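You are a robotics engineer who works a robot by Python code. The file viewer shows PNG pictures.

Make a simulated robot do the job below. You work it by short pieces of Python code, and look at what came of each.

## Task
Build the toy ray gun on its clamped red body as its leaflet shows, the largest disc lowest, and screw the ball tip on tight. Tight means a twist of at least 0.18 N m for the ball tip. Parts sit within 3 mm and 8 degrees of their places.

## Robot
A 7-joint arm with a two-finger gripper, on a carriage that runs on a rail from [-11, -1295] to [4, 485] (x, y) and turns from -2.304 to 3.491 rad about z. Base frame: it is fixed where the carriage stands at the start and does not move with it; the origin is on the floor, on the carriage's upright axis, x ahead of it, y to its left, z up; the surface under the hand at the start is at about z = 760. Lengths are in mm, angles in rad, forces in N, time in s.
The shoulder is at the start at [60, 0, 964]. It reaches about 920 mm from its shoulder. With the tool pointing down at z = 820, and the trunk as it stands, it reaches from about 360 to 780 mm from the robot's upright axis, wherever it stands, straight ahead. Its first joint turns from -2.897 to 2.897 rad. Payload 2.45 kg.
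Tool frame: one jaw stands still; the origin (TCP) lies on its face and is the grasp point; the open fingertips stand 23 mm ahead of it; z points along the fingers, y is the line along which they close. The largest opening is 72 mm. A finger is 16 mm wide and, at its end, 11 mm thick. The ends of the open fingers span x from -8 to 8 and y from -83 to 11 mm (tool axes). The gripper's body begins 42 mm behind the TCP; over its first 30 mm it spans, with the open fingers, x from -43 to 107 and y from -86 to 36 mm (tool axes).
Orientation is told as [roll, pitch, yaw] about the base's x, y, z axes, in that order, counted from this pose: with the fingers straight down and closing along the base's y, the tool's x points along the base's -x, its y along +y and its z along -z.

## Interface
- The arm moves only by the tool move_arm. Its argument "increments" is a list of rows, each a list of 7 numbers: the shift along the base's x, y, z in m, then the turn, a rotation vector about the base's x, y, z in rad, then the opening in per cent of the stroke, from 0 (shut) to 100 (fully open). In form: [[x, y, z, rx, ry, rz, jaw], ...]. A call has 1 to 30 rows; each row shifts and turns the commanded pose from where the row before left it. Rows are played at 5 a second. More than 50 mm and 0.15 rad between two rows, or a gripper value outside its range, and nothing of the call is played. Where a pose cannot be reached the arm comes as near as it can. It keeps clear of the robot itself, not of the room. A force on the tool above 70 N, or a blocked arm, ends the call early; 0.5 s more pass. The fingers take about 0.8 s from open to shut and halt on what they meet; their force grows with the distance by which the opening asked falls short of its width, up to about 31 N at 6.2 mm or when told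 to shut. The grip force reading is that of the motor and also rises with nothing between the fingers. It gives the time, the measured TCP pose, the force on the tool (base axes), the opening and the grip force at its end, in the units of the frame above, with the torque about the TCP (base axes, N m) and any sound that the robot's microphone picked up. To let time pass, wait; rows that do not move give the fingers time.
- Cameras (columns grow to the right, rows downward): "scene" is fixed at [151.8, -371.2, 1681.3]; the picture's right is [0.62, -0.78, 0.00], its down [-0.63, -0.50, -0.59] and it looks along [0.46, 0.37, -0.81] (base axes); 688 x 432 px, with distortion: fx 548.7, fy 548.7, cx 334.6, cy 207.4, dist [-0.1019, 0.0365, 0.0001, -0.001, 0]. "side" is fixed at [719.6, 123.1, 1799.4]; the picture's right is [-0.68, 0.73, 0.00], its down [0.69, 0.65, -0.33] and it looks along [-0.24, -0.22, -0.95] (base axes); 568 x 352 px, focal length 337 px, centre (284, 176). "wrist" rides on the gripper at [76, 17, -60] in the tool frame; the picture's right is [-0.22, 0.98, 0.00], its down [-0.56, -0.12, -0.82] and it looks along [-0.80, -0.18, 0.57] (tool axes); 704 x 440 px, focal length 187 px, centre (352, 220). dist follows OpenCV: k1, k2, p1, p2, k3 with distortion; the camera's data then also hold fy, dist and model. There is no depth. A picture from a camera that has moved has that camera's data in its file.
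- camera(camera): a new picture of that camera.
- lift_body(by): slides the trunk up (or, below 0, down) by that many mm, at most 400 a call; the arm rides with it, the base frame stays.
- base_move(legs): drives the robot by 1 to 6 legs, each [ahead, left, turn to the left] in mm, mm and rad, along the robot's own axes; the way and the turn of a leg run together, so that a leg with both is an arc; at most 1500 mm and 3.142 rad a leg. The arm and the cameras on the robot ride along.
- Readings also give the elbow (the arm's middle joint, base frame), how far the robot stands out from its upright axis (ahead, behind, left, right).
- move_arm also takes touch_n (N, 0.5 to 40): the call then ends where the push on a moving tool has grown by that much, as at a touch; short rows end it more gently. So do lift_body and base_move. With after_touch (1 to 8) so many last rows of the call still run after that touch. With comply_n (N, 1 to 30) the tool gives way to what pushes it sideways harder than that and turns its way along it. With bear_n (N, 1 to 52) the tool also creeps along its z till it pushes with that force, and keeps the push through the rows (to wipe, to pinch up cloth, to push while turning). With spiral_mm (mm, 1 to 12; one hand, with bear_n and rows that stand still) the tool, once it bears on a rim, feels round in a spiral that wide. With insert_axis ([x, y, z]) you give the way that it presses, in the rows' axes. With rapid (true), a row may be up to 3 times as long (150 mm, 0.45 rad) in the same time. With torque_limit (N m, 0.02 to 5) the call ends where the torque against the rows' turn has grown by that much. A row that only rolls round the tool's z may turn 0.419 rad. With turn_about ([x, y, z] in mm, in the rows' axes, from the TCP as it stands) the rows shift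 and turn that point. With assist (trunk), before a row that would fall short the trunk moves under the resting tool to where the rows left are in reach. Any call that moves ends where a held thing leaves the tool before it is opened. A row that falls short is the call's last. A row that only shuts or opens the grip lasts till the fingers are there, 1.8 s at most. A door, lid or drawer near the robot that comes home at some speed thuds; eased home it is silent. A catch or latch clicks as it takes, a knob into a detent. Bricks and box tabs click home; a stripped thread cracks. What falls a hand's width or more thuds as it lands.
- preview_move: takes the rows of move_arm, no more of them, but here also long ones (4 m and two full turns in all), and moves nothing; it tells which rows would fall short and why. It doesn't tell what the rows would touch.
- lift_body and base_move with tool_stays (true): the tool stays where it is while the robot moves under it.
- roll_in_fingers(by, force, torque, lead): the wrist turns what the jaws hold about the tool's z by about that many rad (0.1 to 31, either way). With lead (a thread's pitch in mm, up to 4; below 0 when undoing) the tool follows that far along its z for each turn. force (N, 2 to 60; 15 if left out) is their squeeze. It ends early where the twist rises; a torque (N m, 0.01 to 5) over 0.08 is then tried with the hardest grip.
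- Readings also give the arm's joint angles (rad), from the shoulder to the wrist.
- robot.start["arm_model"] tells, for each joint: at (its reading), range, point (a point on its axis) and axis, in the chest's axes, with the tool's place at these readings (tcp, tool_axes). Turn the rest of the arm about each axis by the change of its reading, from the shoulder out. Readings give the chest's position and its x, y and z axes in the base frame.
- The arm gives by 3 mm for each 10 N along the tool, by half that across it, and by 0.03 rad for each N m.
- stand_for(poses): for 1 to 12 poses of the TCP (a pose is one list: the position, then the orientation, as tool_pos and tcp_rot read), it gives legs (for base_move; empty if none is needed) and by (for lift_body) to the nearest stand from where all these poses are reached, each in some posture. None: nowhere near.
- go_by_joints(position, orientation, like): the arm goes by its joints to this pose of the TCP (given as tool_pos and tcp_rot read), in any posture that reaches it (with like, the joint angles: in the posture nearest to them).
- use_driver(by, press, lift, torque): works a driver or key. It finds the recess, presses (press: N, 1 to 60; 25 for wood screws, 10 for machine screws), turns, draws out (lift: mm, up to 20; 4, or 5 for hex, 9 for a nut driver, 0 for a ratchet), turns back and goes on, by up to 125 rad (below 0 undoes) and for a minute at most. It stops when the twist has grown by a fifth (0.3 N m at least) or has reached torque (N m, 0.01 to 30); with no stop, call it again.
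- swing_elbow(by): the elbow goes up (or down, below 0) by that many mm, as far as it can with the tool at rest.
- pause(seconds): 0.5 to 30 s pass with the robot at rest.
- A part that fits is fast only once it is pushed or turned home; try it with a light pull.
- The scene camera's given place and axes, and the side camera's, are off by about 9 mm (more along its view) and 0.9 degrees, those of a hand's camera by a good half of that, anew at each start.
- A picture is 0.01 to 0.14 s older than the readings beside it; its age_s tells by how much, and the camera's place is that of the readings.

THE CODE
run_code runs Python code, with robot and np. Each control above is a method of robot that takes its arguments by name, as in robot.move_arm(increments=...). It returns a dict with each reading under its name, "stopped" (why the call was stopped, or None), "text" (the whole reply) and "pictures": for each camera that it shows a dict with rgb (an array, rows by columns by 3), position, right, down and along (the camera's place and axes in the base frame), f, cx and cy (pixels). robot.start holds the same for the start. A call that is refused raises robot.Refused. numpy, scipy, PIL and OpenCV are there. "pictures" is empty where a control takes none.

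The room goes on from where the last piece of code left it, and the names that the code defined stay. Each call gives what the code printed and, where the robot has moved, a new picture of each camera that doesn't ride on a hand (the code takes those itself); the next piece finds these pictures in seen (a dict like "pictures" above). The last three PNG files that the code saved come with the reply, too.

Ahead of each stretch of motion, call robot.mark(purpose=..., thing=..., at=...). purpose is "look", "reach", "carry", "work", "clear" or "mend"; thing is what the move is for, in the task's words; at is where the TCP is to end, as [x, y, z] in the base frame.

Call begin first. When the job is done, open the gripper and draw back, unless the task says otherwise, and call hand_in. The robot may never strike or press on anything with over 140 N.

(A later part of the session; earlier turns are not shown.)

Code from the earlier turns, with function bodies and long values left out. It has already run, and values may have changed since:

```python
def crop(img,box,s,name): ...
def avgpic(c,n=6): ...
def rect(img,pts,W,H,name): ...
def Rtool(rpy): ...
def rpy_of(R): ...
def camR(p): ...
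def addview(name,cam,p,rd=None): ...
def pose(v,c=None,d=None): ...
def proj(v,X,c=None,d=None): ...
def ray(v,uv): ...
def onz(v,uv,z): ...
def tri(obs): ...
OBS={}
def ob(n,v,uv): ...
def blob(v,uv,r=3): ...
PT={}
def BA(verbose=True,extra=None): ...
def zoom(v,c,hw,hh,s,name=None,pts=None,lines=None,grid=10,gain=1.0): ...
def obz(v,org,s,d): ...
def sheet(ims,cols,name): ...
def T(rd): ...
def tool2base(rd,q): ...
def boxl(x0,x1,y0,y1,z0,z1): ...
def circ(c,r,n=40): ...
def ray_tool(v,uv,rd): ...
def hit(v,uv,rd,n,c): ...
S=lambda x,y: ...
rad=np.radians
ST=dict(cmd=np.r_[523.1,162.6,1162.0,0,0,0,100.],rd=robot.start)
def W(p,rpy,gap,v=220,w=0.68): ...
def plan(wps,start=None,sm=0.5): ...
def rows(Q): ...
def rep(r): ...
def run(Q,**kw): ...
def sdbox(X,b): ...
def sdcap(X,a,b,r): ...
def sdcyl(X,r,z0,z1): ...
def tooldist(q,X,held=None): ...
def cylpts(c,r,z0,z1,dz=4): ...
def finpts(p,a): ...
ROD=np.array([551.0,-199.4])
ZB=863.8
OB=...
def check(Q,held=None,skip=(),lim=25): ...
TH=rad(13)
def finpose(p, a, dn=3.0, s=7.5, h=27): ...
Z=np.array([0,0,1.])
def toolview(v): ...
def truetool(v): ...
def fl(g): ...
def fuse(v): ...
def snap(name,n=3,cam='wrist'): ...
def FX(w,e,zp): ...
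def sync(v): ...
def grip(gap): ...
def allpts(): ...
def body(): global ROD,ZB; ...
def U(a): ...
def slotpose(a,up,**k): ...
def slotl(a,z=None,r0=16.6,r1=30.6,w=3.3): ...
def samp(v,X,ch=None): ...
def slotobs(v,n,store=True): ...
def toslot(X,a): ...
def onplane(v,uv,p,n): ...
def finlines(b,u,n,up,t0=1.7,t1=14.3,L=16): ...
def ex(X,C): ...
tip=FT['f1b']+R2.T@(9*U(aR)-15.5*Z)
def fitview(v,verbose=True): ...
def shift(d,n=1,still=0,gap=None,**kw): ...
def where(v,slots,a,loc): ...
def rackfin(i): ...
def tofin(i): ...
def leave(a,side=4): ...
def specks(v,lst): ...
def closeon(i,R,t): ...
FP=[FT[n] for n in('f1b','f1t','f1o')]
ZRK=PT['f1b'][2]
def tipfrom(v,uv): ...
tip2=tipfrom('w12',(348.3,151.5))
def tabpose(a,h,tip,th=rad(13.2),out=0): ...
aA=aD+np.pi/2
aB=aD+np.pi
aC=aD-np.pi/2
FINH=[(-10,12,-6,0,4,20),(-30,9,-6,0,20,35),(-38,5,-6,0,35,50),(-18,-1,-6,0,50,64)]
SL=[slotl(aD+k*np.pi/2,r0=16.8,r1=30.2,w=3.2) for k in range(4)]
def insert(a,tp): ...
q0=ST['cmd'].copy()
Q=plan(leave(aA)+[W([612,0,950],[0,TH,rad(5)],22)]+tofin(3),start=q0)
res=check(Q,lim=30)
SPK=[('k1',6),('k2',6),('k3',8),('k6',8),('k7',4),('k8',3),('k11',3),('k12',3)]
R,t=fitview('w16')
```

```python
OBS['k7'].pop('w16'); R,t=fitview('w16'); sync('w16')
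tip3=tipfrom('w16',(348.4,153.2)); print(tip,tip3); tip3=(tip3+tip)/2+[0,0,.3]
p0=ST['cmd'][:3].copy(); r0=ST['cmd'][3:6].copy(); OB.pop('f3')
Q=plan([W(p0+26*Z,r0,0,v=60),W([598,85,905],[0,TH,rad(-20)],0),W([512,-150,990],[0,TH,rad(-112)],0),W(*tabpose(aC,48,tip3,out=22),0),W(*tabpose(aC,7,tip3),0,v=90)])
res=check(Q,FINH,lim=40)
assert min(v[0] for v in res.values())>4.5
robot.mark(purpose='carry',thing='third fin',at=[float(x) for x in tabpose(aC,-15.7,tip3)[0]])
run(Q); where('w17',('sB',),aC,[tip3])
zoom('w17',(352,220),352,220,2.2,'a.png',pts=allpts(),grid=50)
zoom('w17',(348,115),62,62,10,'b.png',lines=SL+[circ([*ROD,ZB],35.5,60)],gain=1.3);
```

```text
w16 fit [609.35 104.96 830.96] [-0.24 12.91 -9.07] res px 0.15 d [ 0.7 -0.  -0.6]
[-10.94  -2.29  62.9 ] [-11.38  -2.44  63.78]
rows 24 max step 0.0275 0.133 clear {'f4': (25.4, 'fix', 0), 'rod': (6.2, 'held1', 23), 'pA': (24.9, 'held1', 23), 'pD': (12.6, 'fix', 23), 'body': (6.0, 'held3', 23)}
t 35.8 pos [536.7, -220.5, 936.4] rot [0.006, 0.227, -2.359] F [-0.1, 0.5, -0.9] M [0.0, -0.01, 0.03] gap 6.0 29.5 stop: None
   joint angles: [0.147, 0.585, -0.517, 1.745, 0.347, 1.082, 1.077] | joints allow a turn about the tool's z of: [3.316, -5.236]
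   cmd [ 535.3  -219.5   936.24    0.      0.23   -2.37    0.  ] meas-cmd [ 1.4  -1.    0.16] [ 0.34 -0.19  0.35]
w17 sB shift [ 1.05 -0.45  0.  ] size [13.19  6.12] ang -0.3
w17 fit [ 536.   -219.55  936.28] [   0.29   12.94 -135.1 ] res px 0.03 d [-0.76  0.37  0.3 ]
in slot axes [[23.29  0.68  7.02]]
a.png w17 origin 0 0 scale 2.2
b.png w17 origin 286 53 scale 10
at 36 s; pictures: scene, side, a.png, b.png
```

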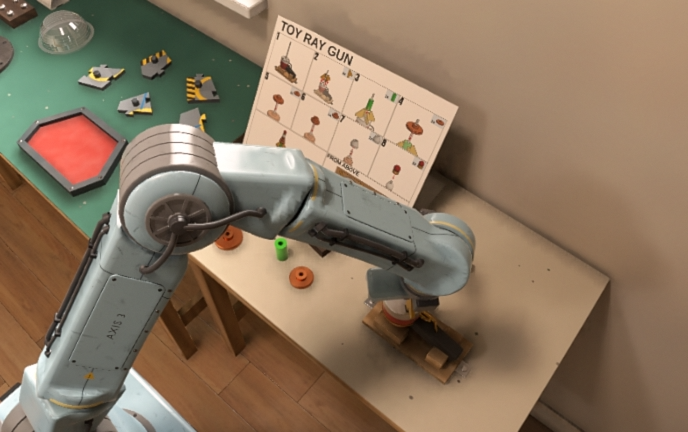

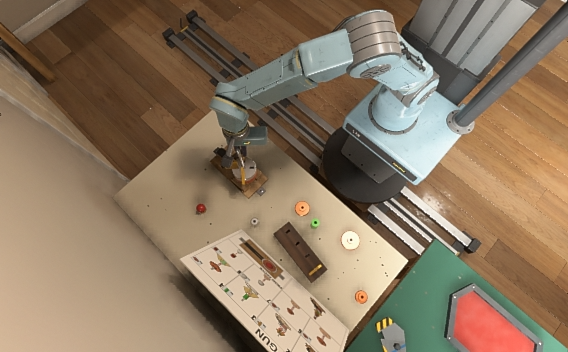

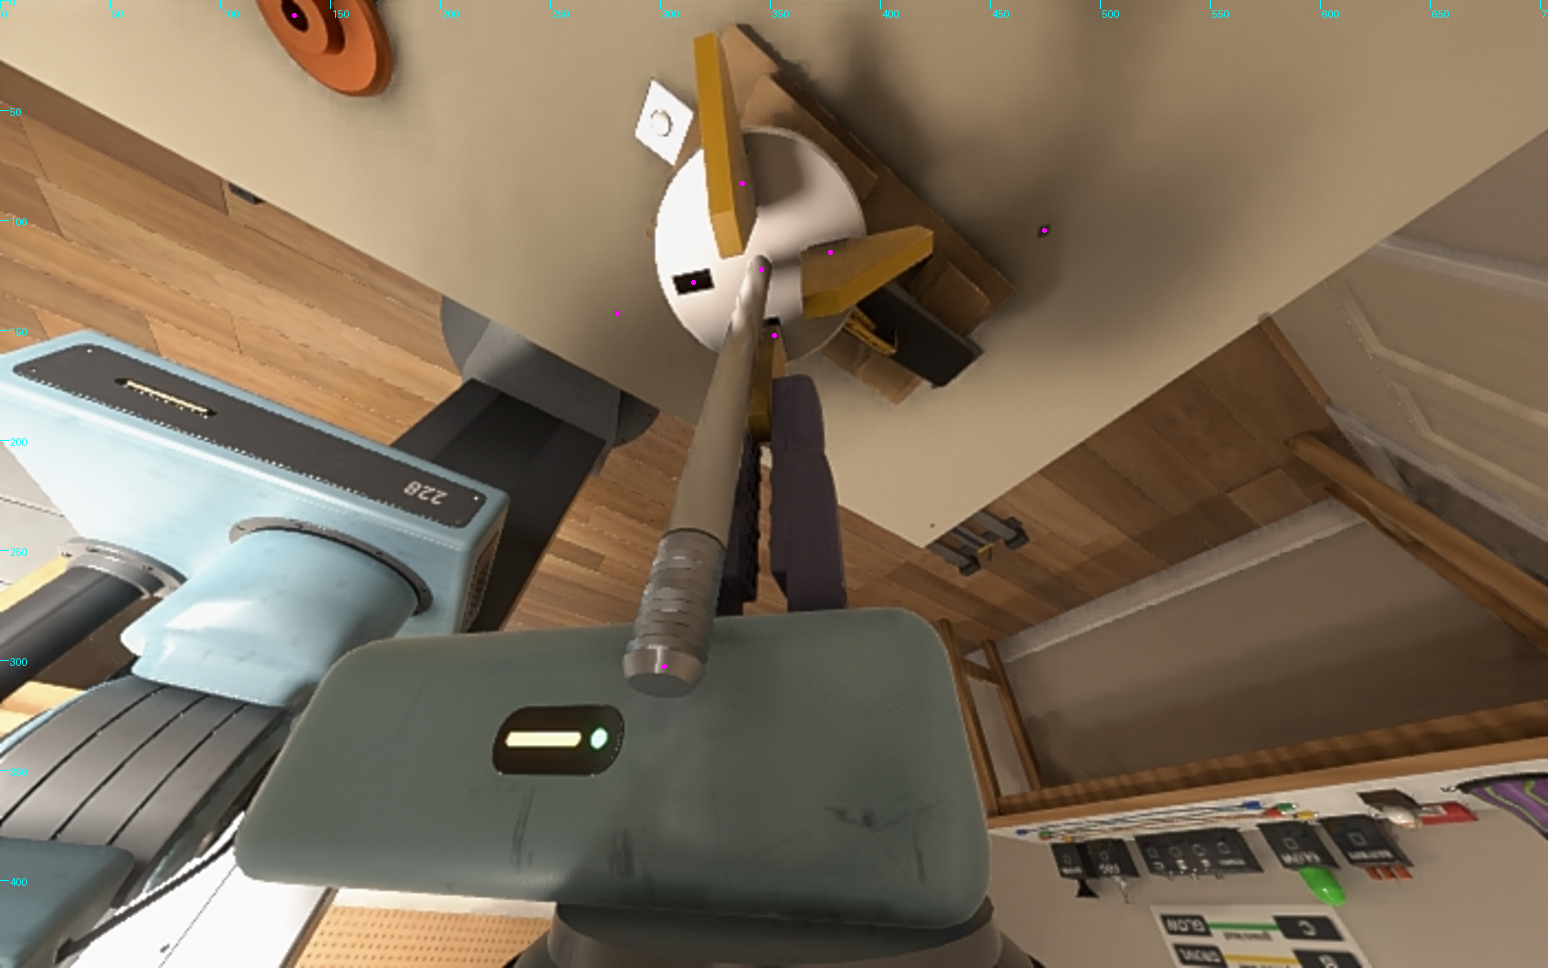

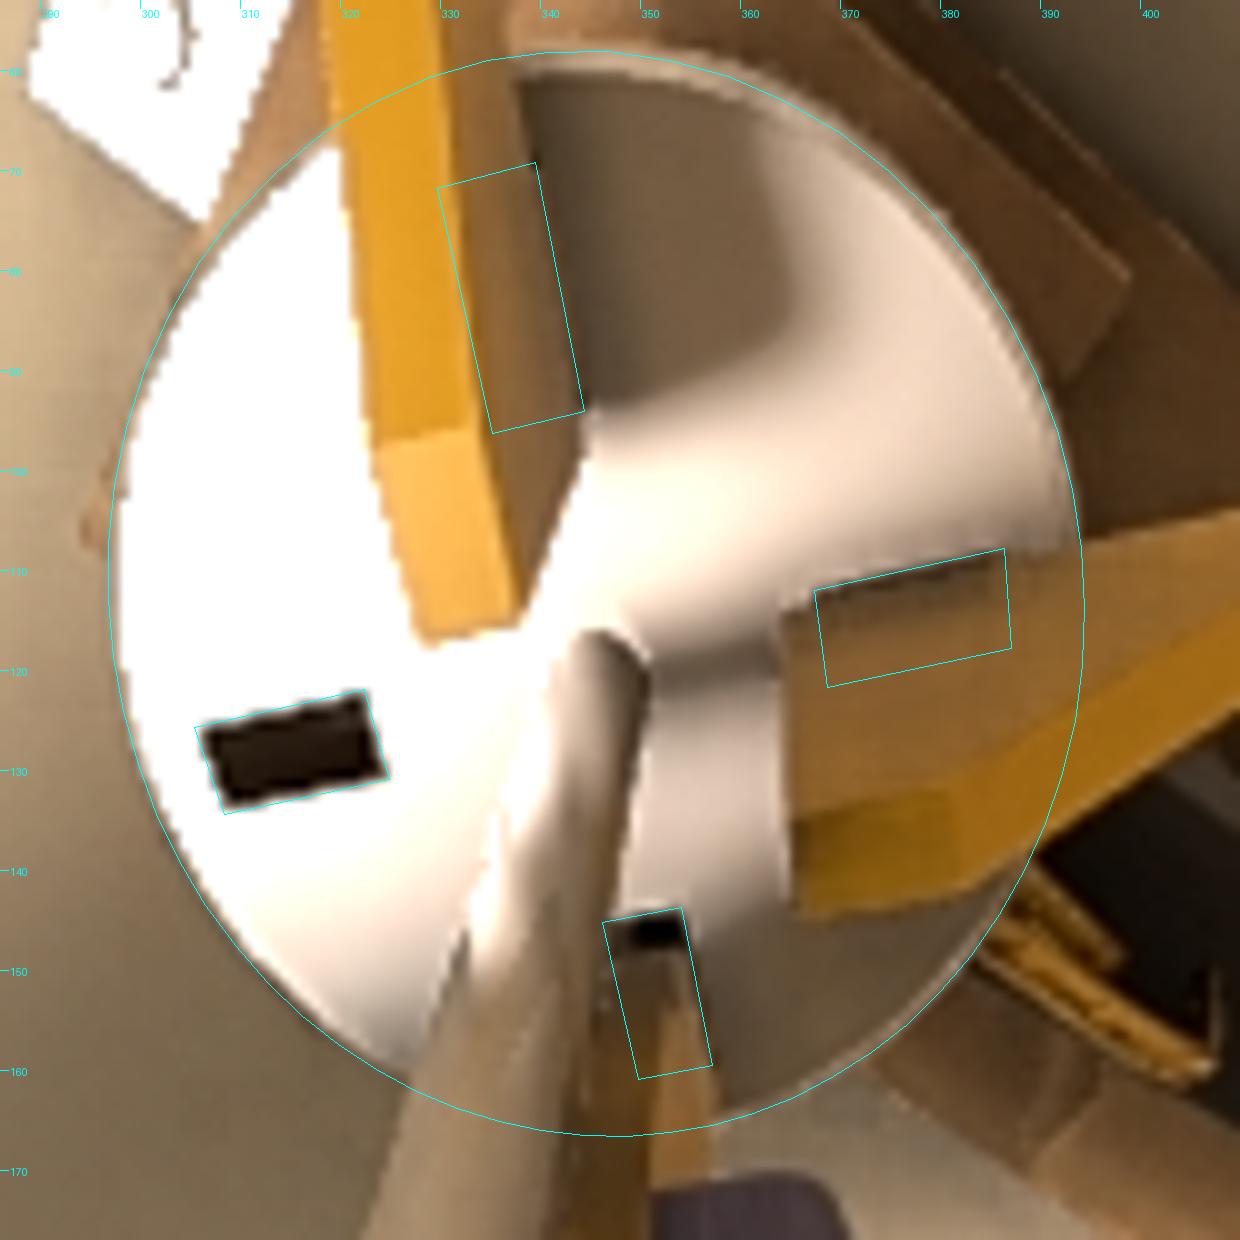

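```python
specks('w17',[('k12',4),('k9',2)])
R,t=fitview('w17'); print(toslot(R@tip3+t,aC)); sync('w17')
r=insert(aC,tip3)
where('w18',('sB',),aC,[tip3])
zoom('w18',(348,150),60,60,10,'a.png',lines=SL,gain=1.3);
```

```text
k12 [0.06 0.15]; k9 [-0.12 -0.08]; 
w17 fit [ 535.98 -219.56  936.12] [   0.29   12.94 -135.05] res px 0.05 d [-0.81  0.41  0.14]
[[23.31  0.67  6.86]]
rows 7 max step 0.0041 0.005 clear {'rod': (5.3, 'stalk', 6), 'pD': (11.1, 'fix', 5)}
t 37.4 pos [535.6, -221.7, 914.3] rot [-0.001, 0.234, -2.365] F [0.4, 1.1, 6.0] M [0.02, 0.06, 0.04] gap 6.0 30.1 stop: None
   joint angles: [0.166, 0.616, -0.499, 1.765, 0.398, 1.04, 1.056] | joints allow a turn about the tool's z of: [3.316, -5.236]
   cmd [ 535.3  -219.5   911.74    0.      0.23   -2.37    0.  ] meas-cmd [ 0.3  -2.2   2.56] [-0.06  0.21  0.  ]
w18 sB shift [ 0.42 -0.72  0.  ] size [13.46  6.31] ang 1.3
w18 fit [ 535.44 -220.25  914.85] [  -0.07   13.42 -135.56] res px 0.03 d [-0.3   0.62  0.16]
in slot axes [[ 23.63   0.41 -14.37]]
a.png w18 origin 288 90 scale 10
at 37 s; pictures: scene, side, a.png
```

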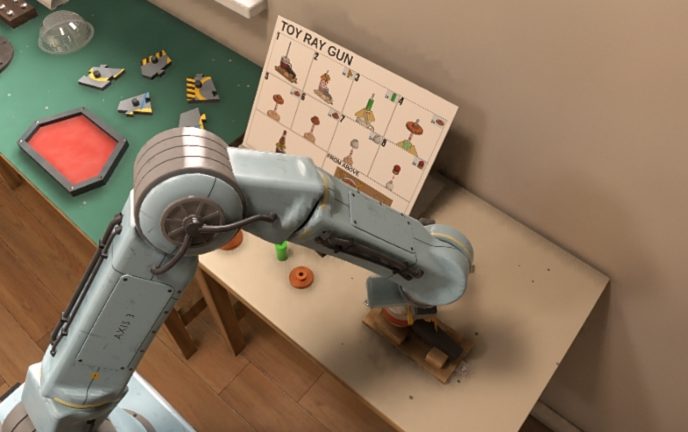

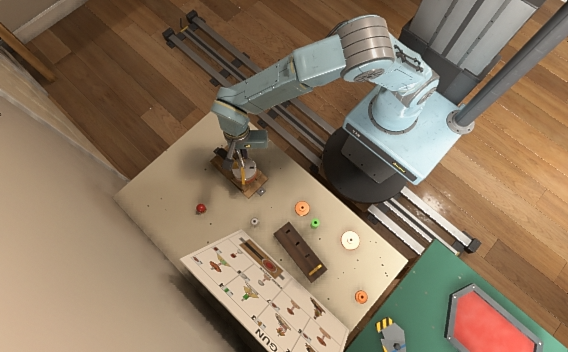

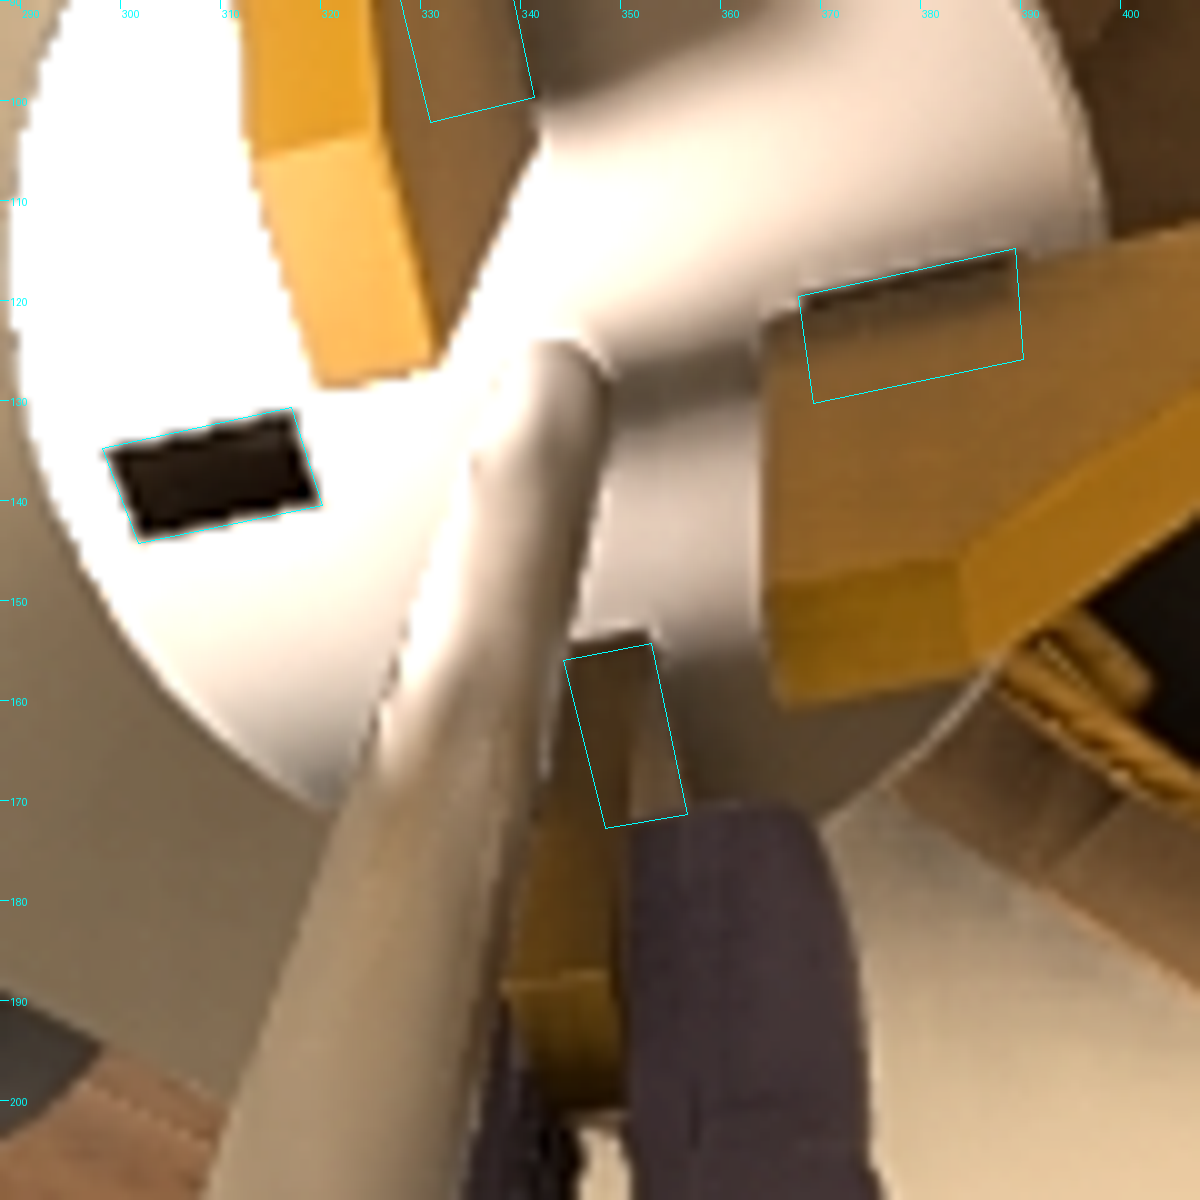

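```python
specks('w18',[('k12',4),('k9',2)]); R,t=fitview('w18'); print(toslot(R@tip3+t,aC)); sync('w18')
assert toslot(R@tip3+t,aC)[0,2]<-14
OB['pC']=finpts(np.r_[ROD,ZB]+14.5*U(aC),aC)
qs=ST['cmd'].copy(); q0=qs.copy(); q0[6]=22/.72
Q=plan(leave(aC)+[W([505,-160,985],[0,TH,rad(-112)],22)]+tofin(4),start=q0); res=check(Q,lim=30); res2=check(Q[2:],lim=30)
assert res['rod'][0]>5
robot.mark(purpose='clear',thing='third fin',at=[float(x) for x in ST['cmd'][:3]])
qa=qs.copy(); qa[2]-=2.4
run(np.array([qa,qs,q0]))
robot.mark(purpose='reach',thing='fourth fin',at=[float(x) for x in Q[-1,:3]])
run(Q); snap('w19')
zoom('w19',(352,220),352,220,2.2,'a.png',pts=allpts(),grid=50)
zoom('w19',(340,170),75,50,10,'b.png',pts=allpts());
```

```text
k12 [0.72 0.21]; k9 [ 0.01 -0.11]; 
w18 fit [ 535.26 -220.26  914.24] [  -0.15   13.43 -135.52] res px 0.07 d [-0.46  0.59 -0.45]
[[ 23.75   0.2  -14.97]]
rows 26 max step 0.0259 0.133 clear {'rod': (8.0, 'stalk', 0), 'body': (26.3, 'fix', 0), 'pD': (11.6, 'fix', 0), 'pA': (29.1, 'fix', 0), 'pC': (-0.2, 'fix', 0), 'f4': (2.0, 'fix', 25)}
rows 24 max step 0.0259 0.133 clear {'rod': (13.8, 'fix', 0), 'pD': (14.3, 'fix', 0), 'pC': (2.0, 'fix', 0), 'f4': (2.0, 'fix', 23)}
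t 38.1 pos [534.8, -221.4, 912.5] rot [-0.001, 0.234, -2.365] F [0.0, -0.5, 0.9] M [-0.06, 0.01, 0.02] gap 21.9 0.1 stop: None
   joint angles: [0.166, 0.618, -0.497, 1.766, 0.4, 1.038, 1.054] | joints allow a turn about the tool's z of: [3.316, -5.236]
   cmd [ 535.26 -220.26  914.24   -0.      0.23   -2.37   30.56] meas-cmd [-0.46 -1.14 -1.74] [ 0.09 -0.02  0.01]
t 43.7 pos [617.0, 150.2, 829.7] rot [0.002, 0.227, -0.162] F [1.1, -0.6, -0.3] M [0.0, 0.0, 0.0] gap 21.9 0.1 stop: None
   joint angles: [-0.213, 0.899, 0.038, 1.374, -0.286, 1.269, 0.01] | joints allow a turn about the tool's z of: [4.538, -3.491]
   cmd [616.62 150.85 831.21   0.     0.23  -0.15  30.56] meas-cmd [ 0.38 -0.65 -1.51] [ 0.11  0.01 -0.58]
a.png w19 origin 0 0 scale 2.2
b.png w19 origin 265 120 scale 10
at 44 s; pictures: scene, side, a.png, b.png
```

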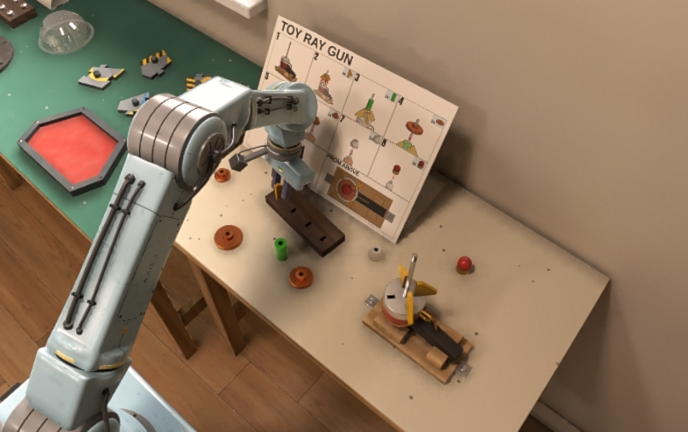

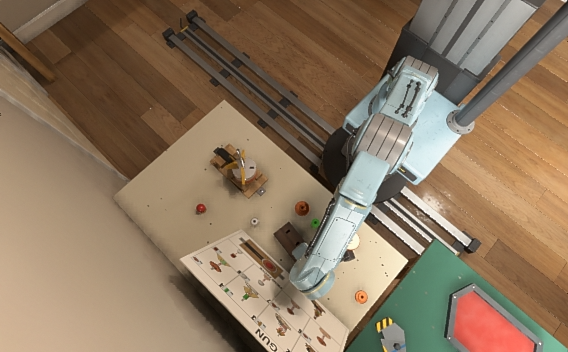

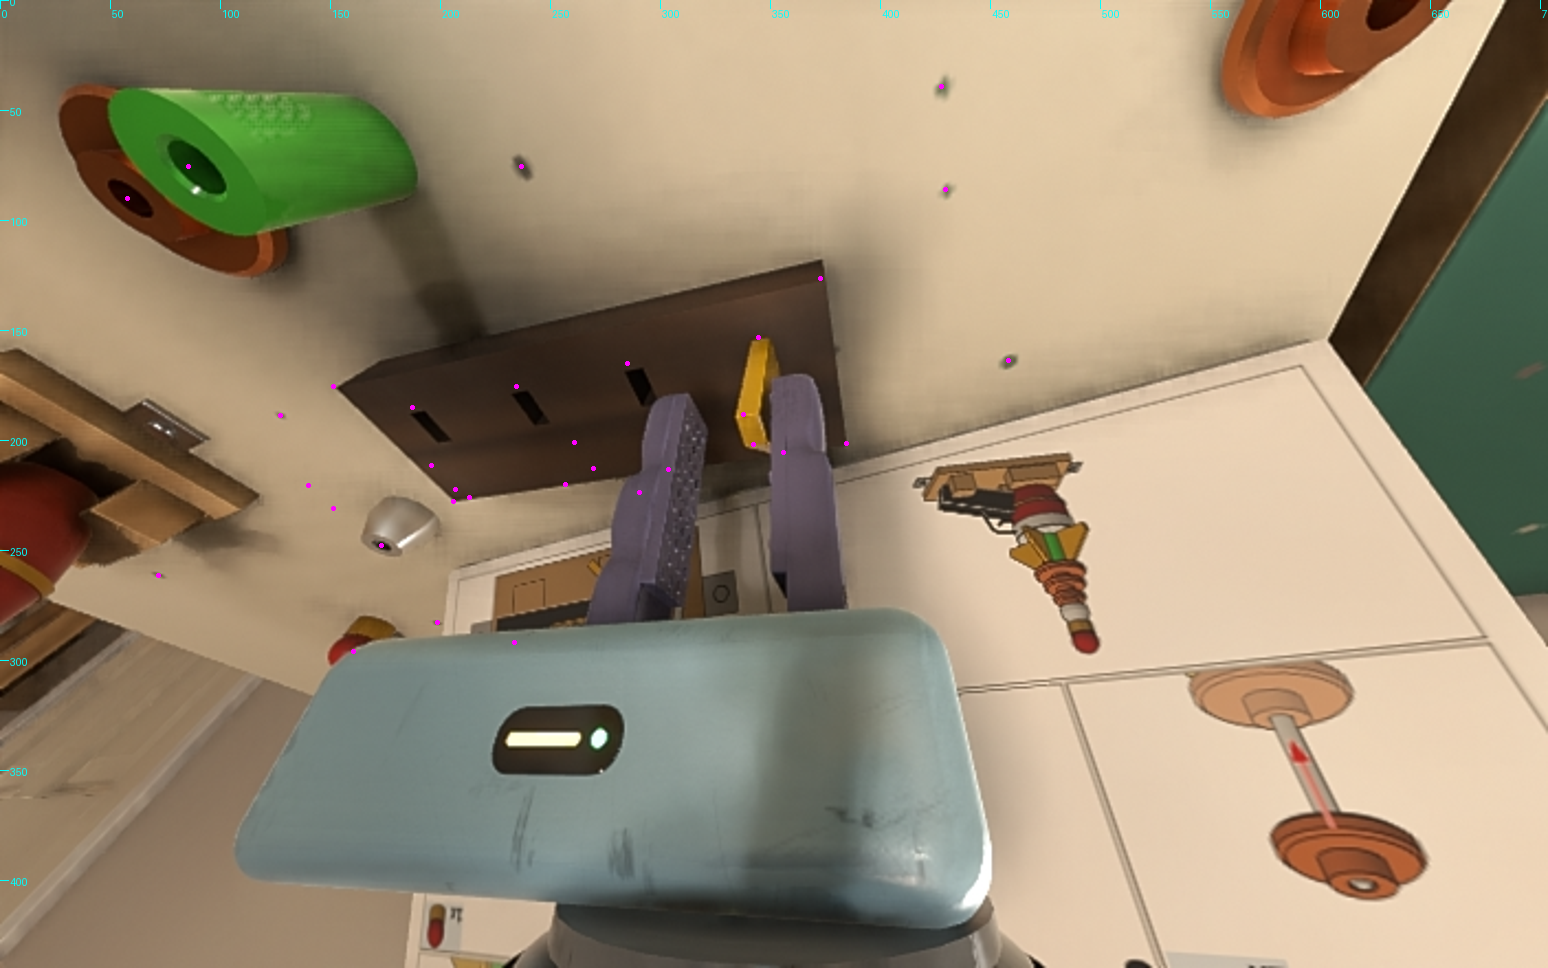

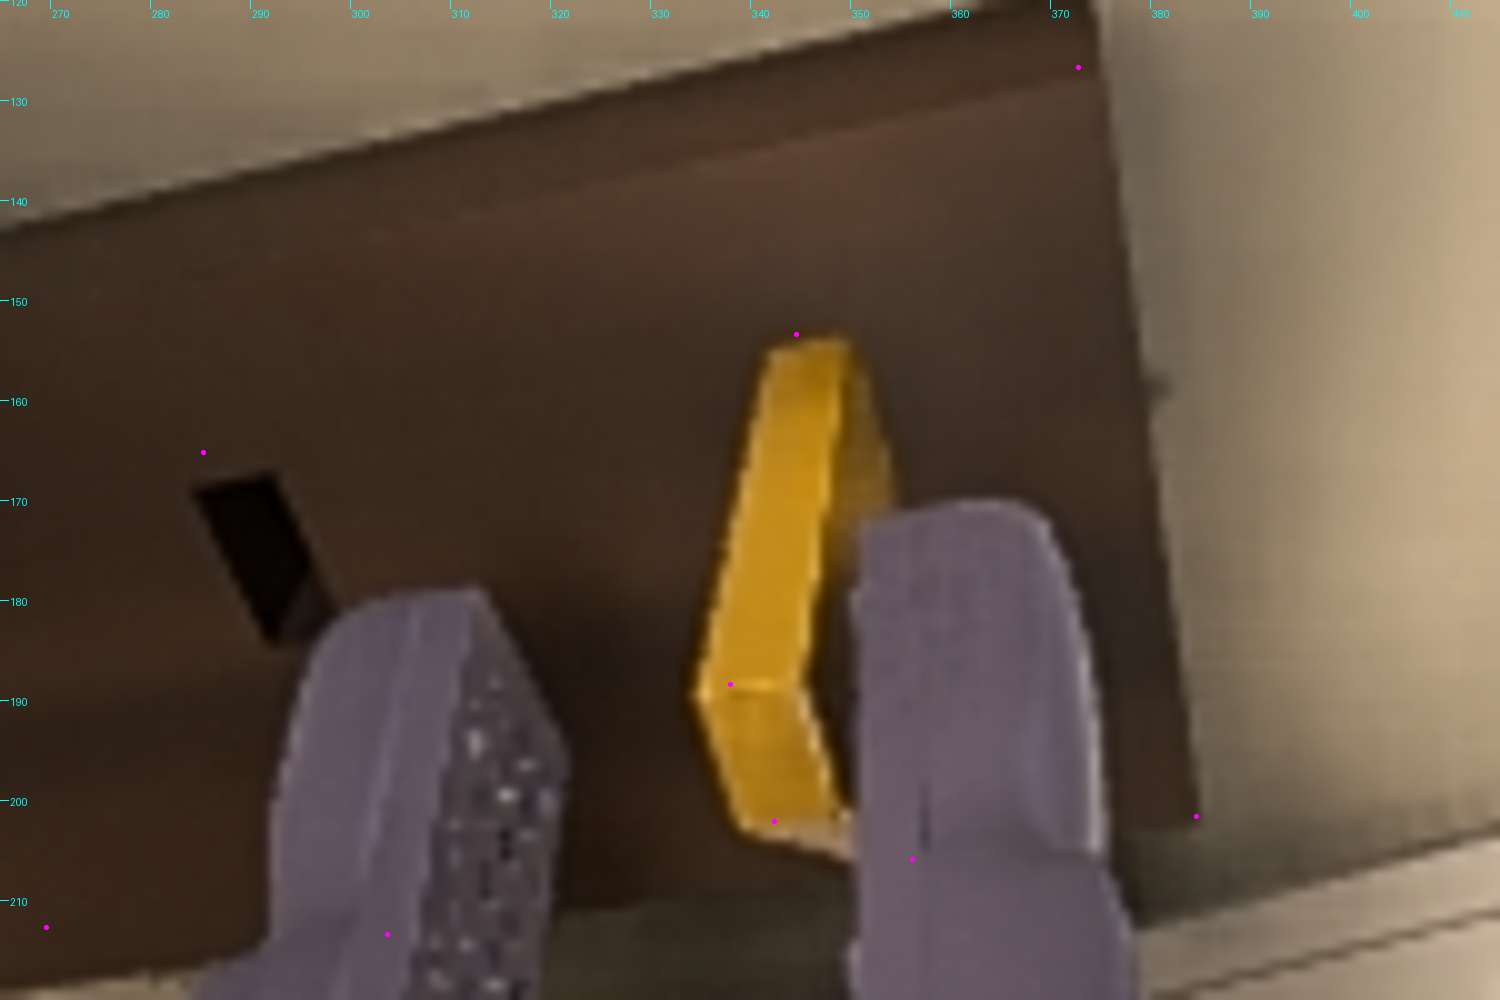

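```python
SPK=[('k1',5),('k2',5),('k3',7),('k6',8),('k8',3),('k11',3),('k12',3)]
specks('w19',SPK); R,t=fitview('w19'); sync('w19')
fb=onz('w19',(265+80.9,120+34.3),ZRK); ft=onz('w19',(265+74.8,120+68.8),ZRK+44); print(fb-PT['f4b'],ft-PT['f4t'],R.T@(fb-t),R.T@(ft-t))
y=(R.T@((fb+ft)/2-t))[1]; q=ST['cmd'].copy(); e=q.copy(); e[:3]+=R[:,1]*(y+2.4-0.4); e[6]=14/.72; f=e.copy(); f[6]=0
r=run(np.array([q,e,f])); snap('w20'); specks('w20',SPK); R,t=fitview('w20')
sheet([zoom('t2',(348,178),20,32,16,gain=1.4,pts=FP),zoom('t20',(348,178),20,32,16,gain=1.4,pts=FP)],2,'a.png')
```

```text
k1 [0.62 0.67]; k2 [0.73 0.78]; k3 [0.83 0.68]; k6 [0.75 0.59]; k8 [0.45 0.28]; k11 [0.07 0.13]; k12 [-0.13 -0.02]; 
w19 fit [616.49 150.38 830.03] [ 0.03 13.02 -9.23] res px 0.16 d [-0.37 -0.32 -0.25]
[ 0.59  0.13 -0.68] [-0.    0.56 -0.07] [ 0.99 -4.3  49.77] [11.2  -4.22  6.97]
t 44.3 pos [617.1, 147.1, 830.4] rot [0.003, 0.225, -0.156] F [0.2, 0.5, 0.0] M [0.0, 0.0, -0.02] gap 6.0 29.9 stop: None
   joint angles: [-0.209, 0.899, 0.038, 1.375, -0.288, 1.269, 0.005] | joints allow a turn about the tool's z of: [4.712, -3.491]
   cmd [616.12 148.15 830.03   0.     0.23  -0.16   0.  ] meas-cmd [ 0.98 -1.05  0.37] [ 0.14 -0.13  0.29]
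k1 [0.57 0.64]; k2 [0.53 0.55]; k3 [0.55 0.33]; k6 [0.31 0.48]; k8 [0.42 0.25]; k11 [0.06 0.14]; k12 [ 0.21 -0.13]; 
w20 fit [616.59 148.31 829.94] [ 0.04 12.97 -8.93] res px 0.15 d [-0.11 -0.01 -0.39]
None t2 origin 328 146 scale 16
None t20 origin 328 146 scale 16
at 44 s; pictures: scene, side, a.png
```

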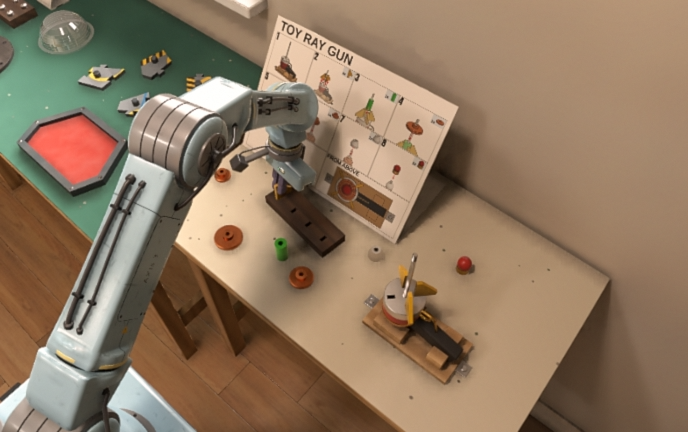

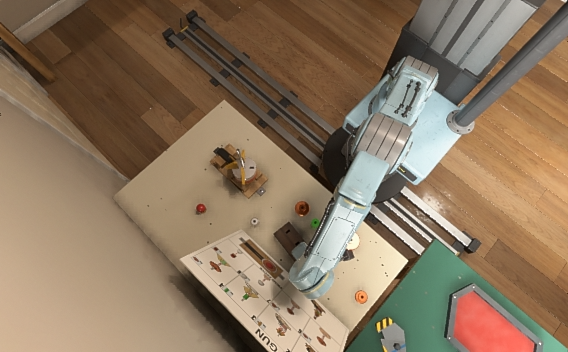

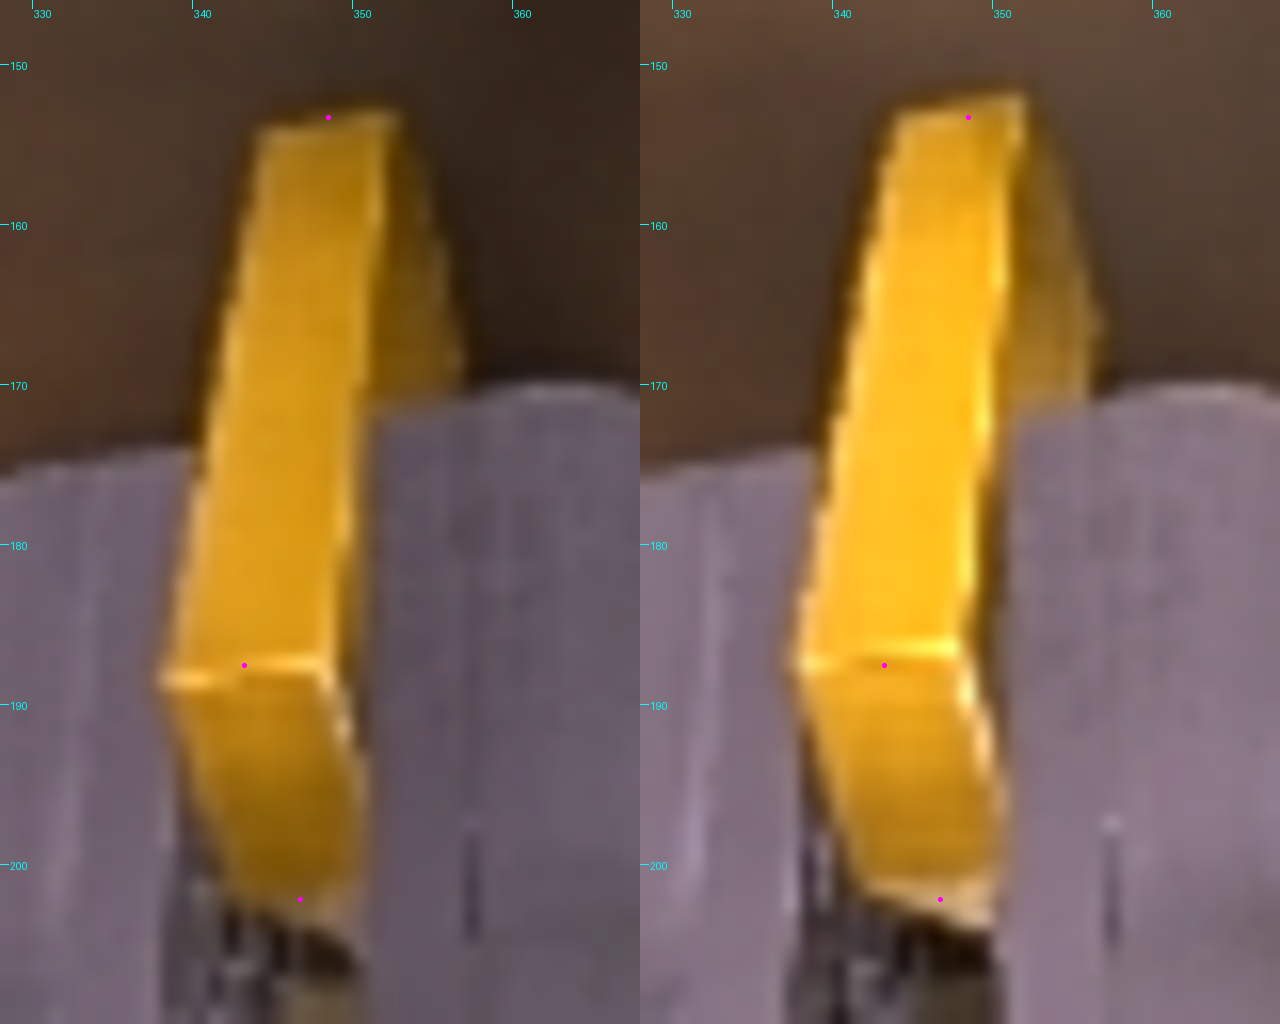

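```python
sync('w20'); tip4=tipfrom('w20',(348.1,152.5)); print(tip4)
p0=ST['cmd'][:3].copy(); r0=ST['cmd'][3:6].copy(); OB.pop('f4')
Q=plan([W(p0+26*Z,r0,0,v=60),W([606,125,895],[0,TH,rad(4)],0),W(*tabpose(aB,45,tip4,out=25),0),W(*tabpose(aB,9,tip4),0,v=90)])
res=check(Q,FINH,lim=40)
assert min(v[0] for v in res.values())>4.5
print(robot.preview_move(increments=[[float(x) for x in r] for r in rows(Q)])['text'])
robot.mark(purpose='carry',thing='fourth fin',at=[float(x) for x in tabpose(aB,-15.7,tip4)[0]])
run(Q); snap('w21')
zoom('w21',(352,220),352,220,2.2,'a.png',pts=allpts(),grid=50)
zoom('w21',(348,115),62,62,10,'b.png',lines=SL+[circ([*ROD,ZB],35.3,60)],gain=1.3);
```

```text
[-10.26  -2.46  62.98]
rows 26 max step 0.0222 0.133 clear {'leaf': (33.5, 'held2', 0), 'rod': (6.9, 'held1', 25), 'pA': (13.5, 'held1', 25), 'body': (7.4, 'held3', 25), 'pC': (13.8, 'fix', 25), 'pD': (25.6, 'held1', 25)}
every row is in reach
t 50.0 pos [531.3, -182.5, 939.4] rot [0.003, 0.233, 2.34] F [-0.7, -0.4, 0.1] M [-0.04, 0.0, 0.0] gap 6.0 29.5 stop: None
   joint angles: [0.642, 0.473, 0.414, 1.899, -0.703, 0.766, -2.447] | joints allow a turn about the tool's z of: [6.283, -0.698]
   cmd [ 531.93 -180.68  937.39    0.      0.23    2.35    0.  ] meas-cmd [-0.63 -1.82  2.01] [ 0.17  0.15 -0.42]
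a.png w21 origin 0 0 scale 2.2
b.png w21 origin 286 53 scale 10
at 50 s; pictures: scene, side, a.png, b.png
```

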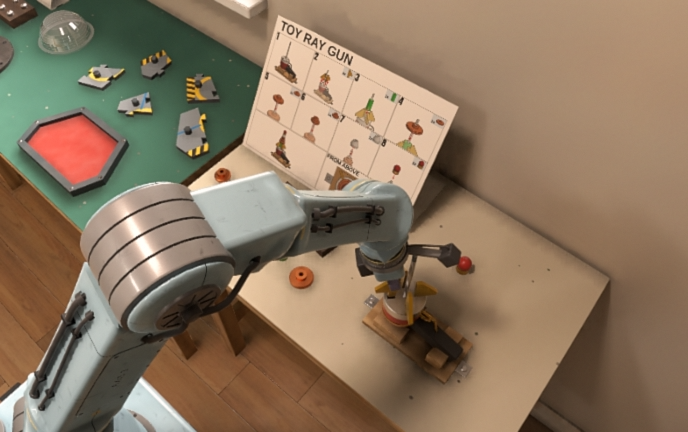

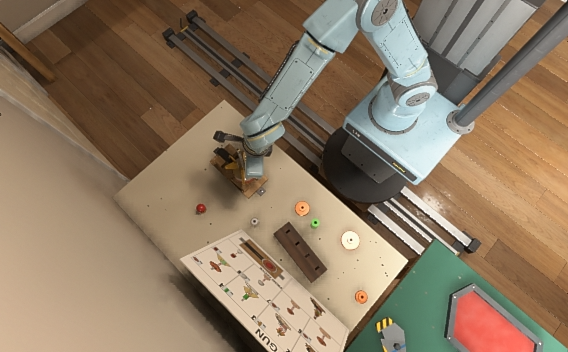

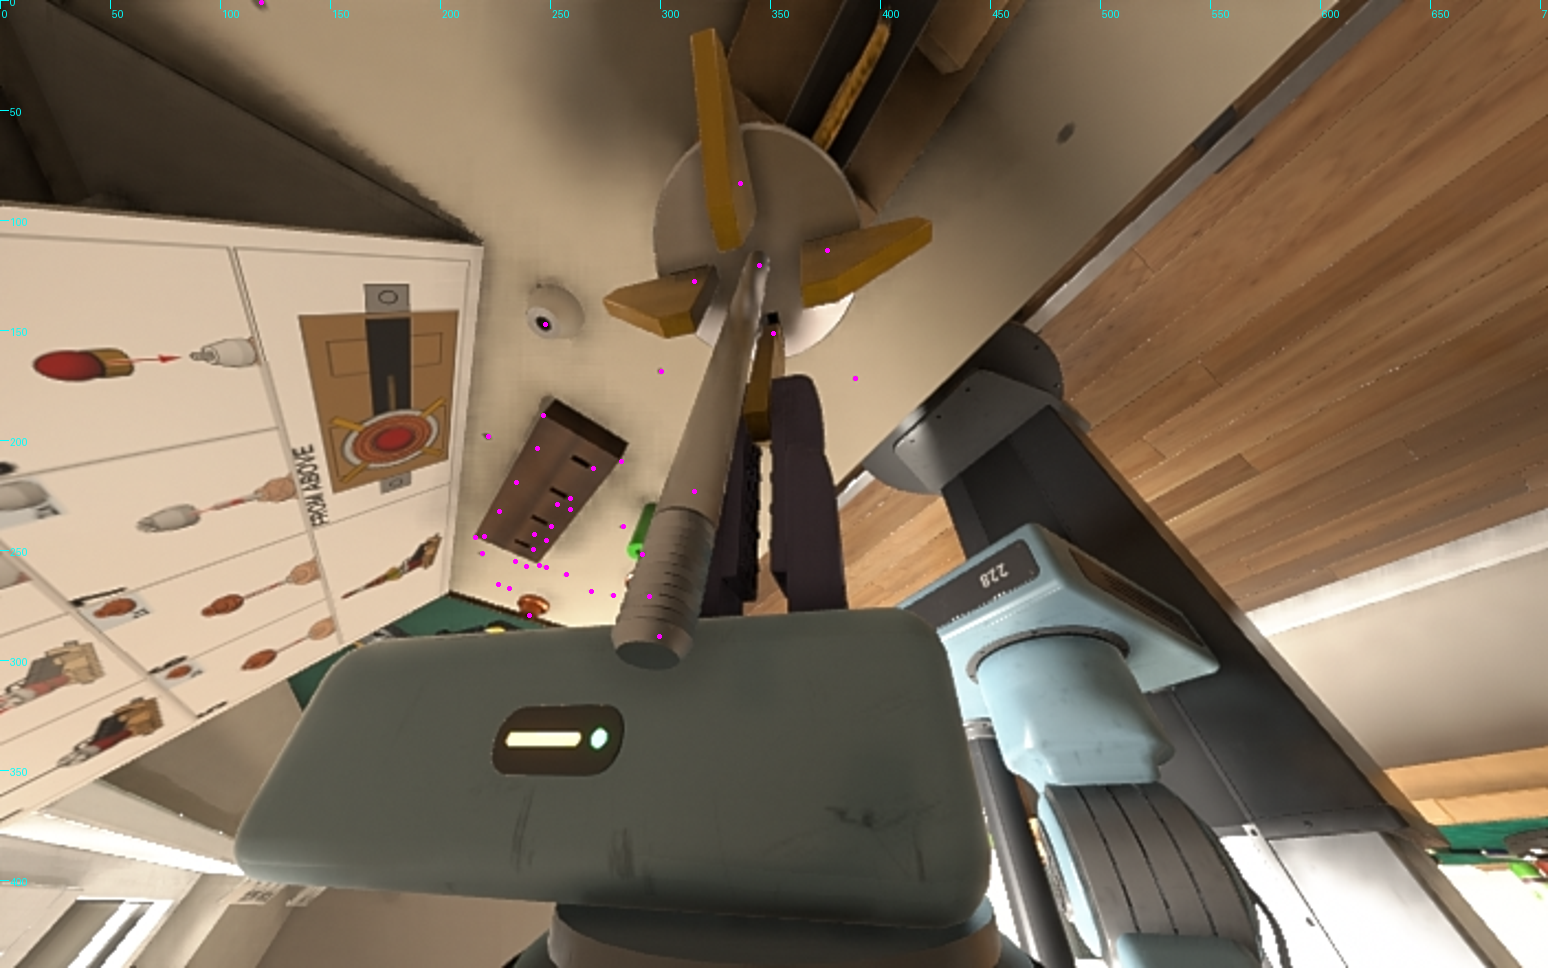

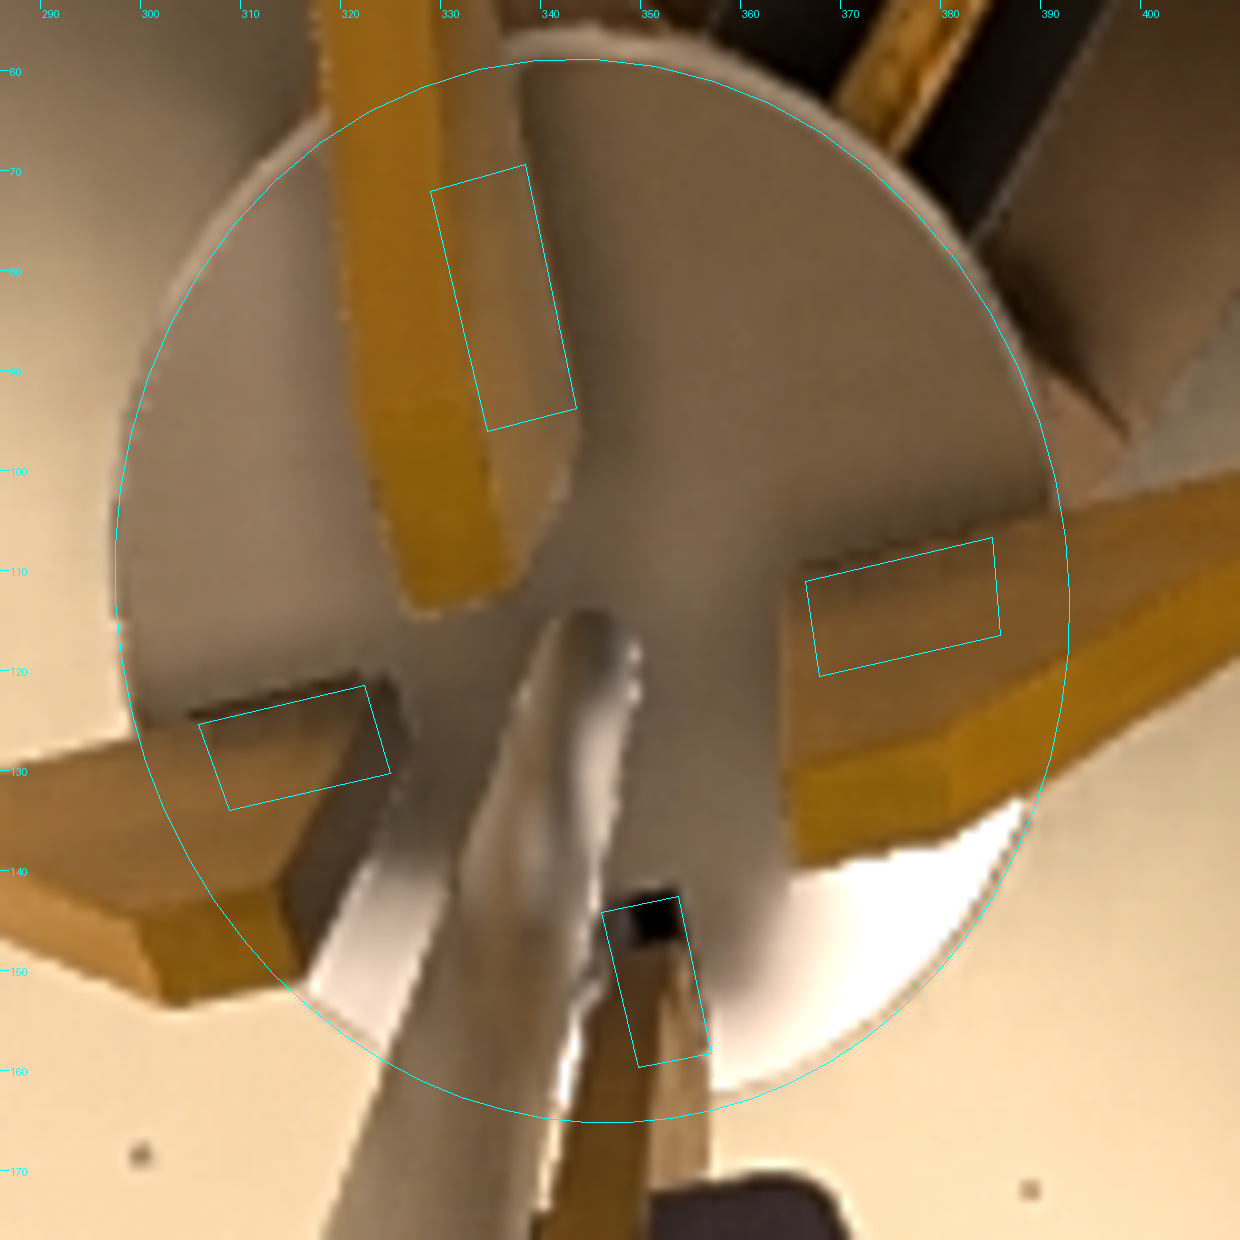

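```python
specks('w21',[('k7',3),('k8',3),('k9',3),('k6',2)])
ob('cone','w21',blob('w21',proj('w21',PT['cone'])[0]+[-.7,0],6))
sheet([zoom(v,proj(v,PT['rodT'])[0]+[0,0],26,20,14,gain=1.8,grid=5) for v in('w3','w13','w17','w21')],2,'a.png')
```

```text
k7 [-0.68 -0.28]; k8 [-0.59 -0.3 ]; k9 [-0.04 -0.23]; k6 [-0.5  -0.04]; 
None w3 origin 283 254 scale 14
None w13 origin 268 270 scale 14
None w17 origin 275 283 scale 14
None w21 origin 273 269 scale 14
at 50 s; pictures: a.png
```

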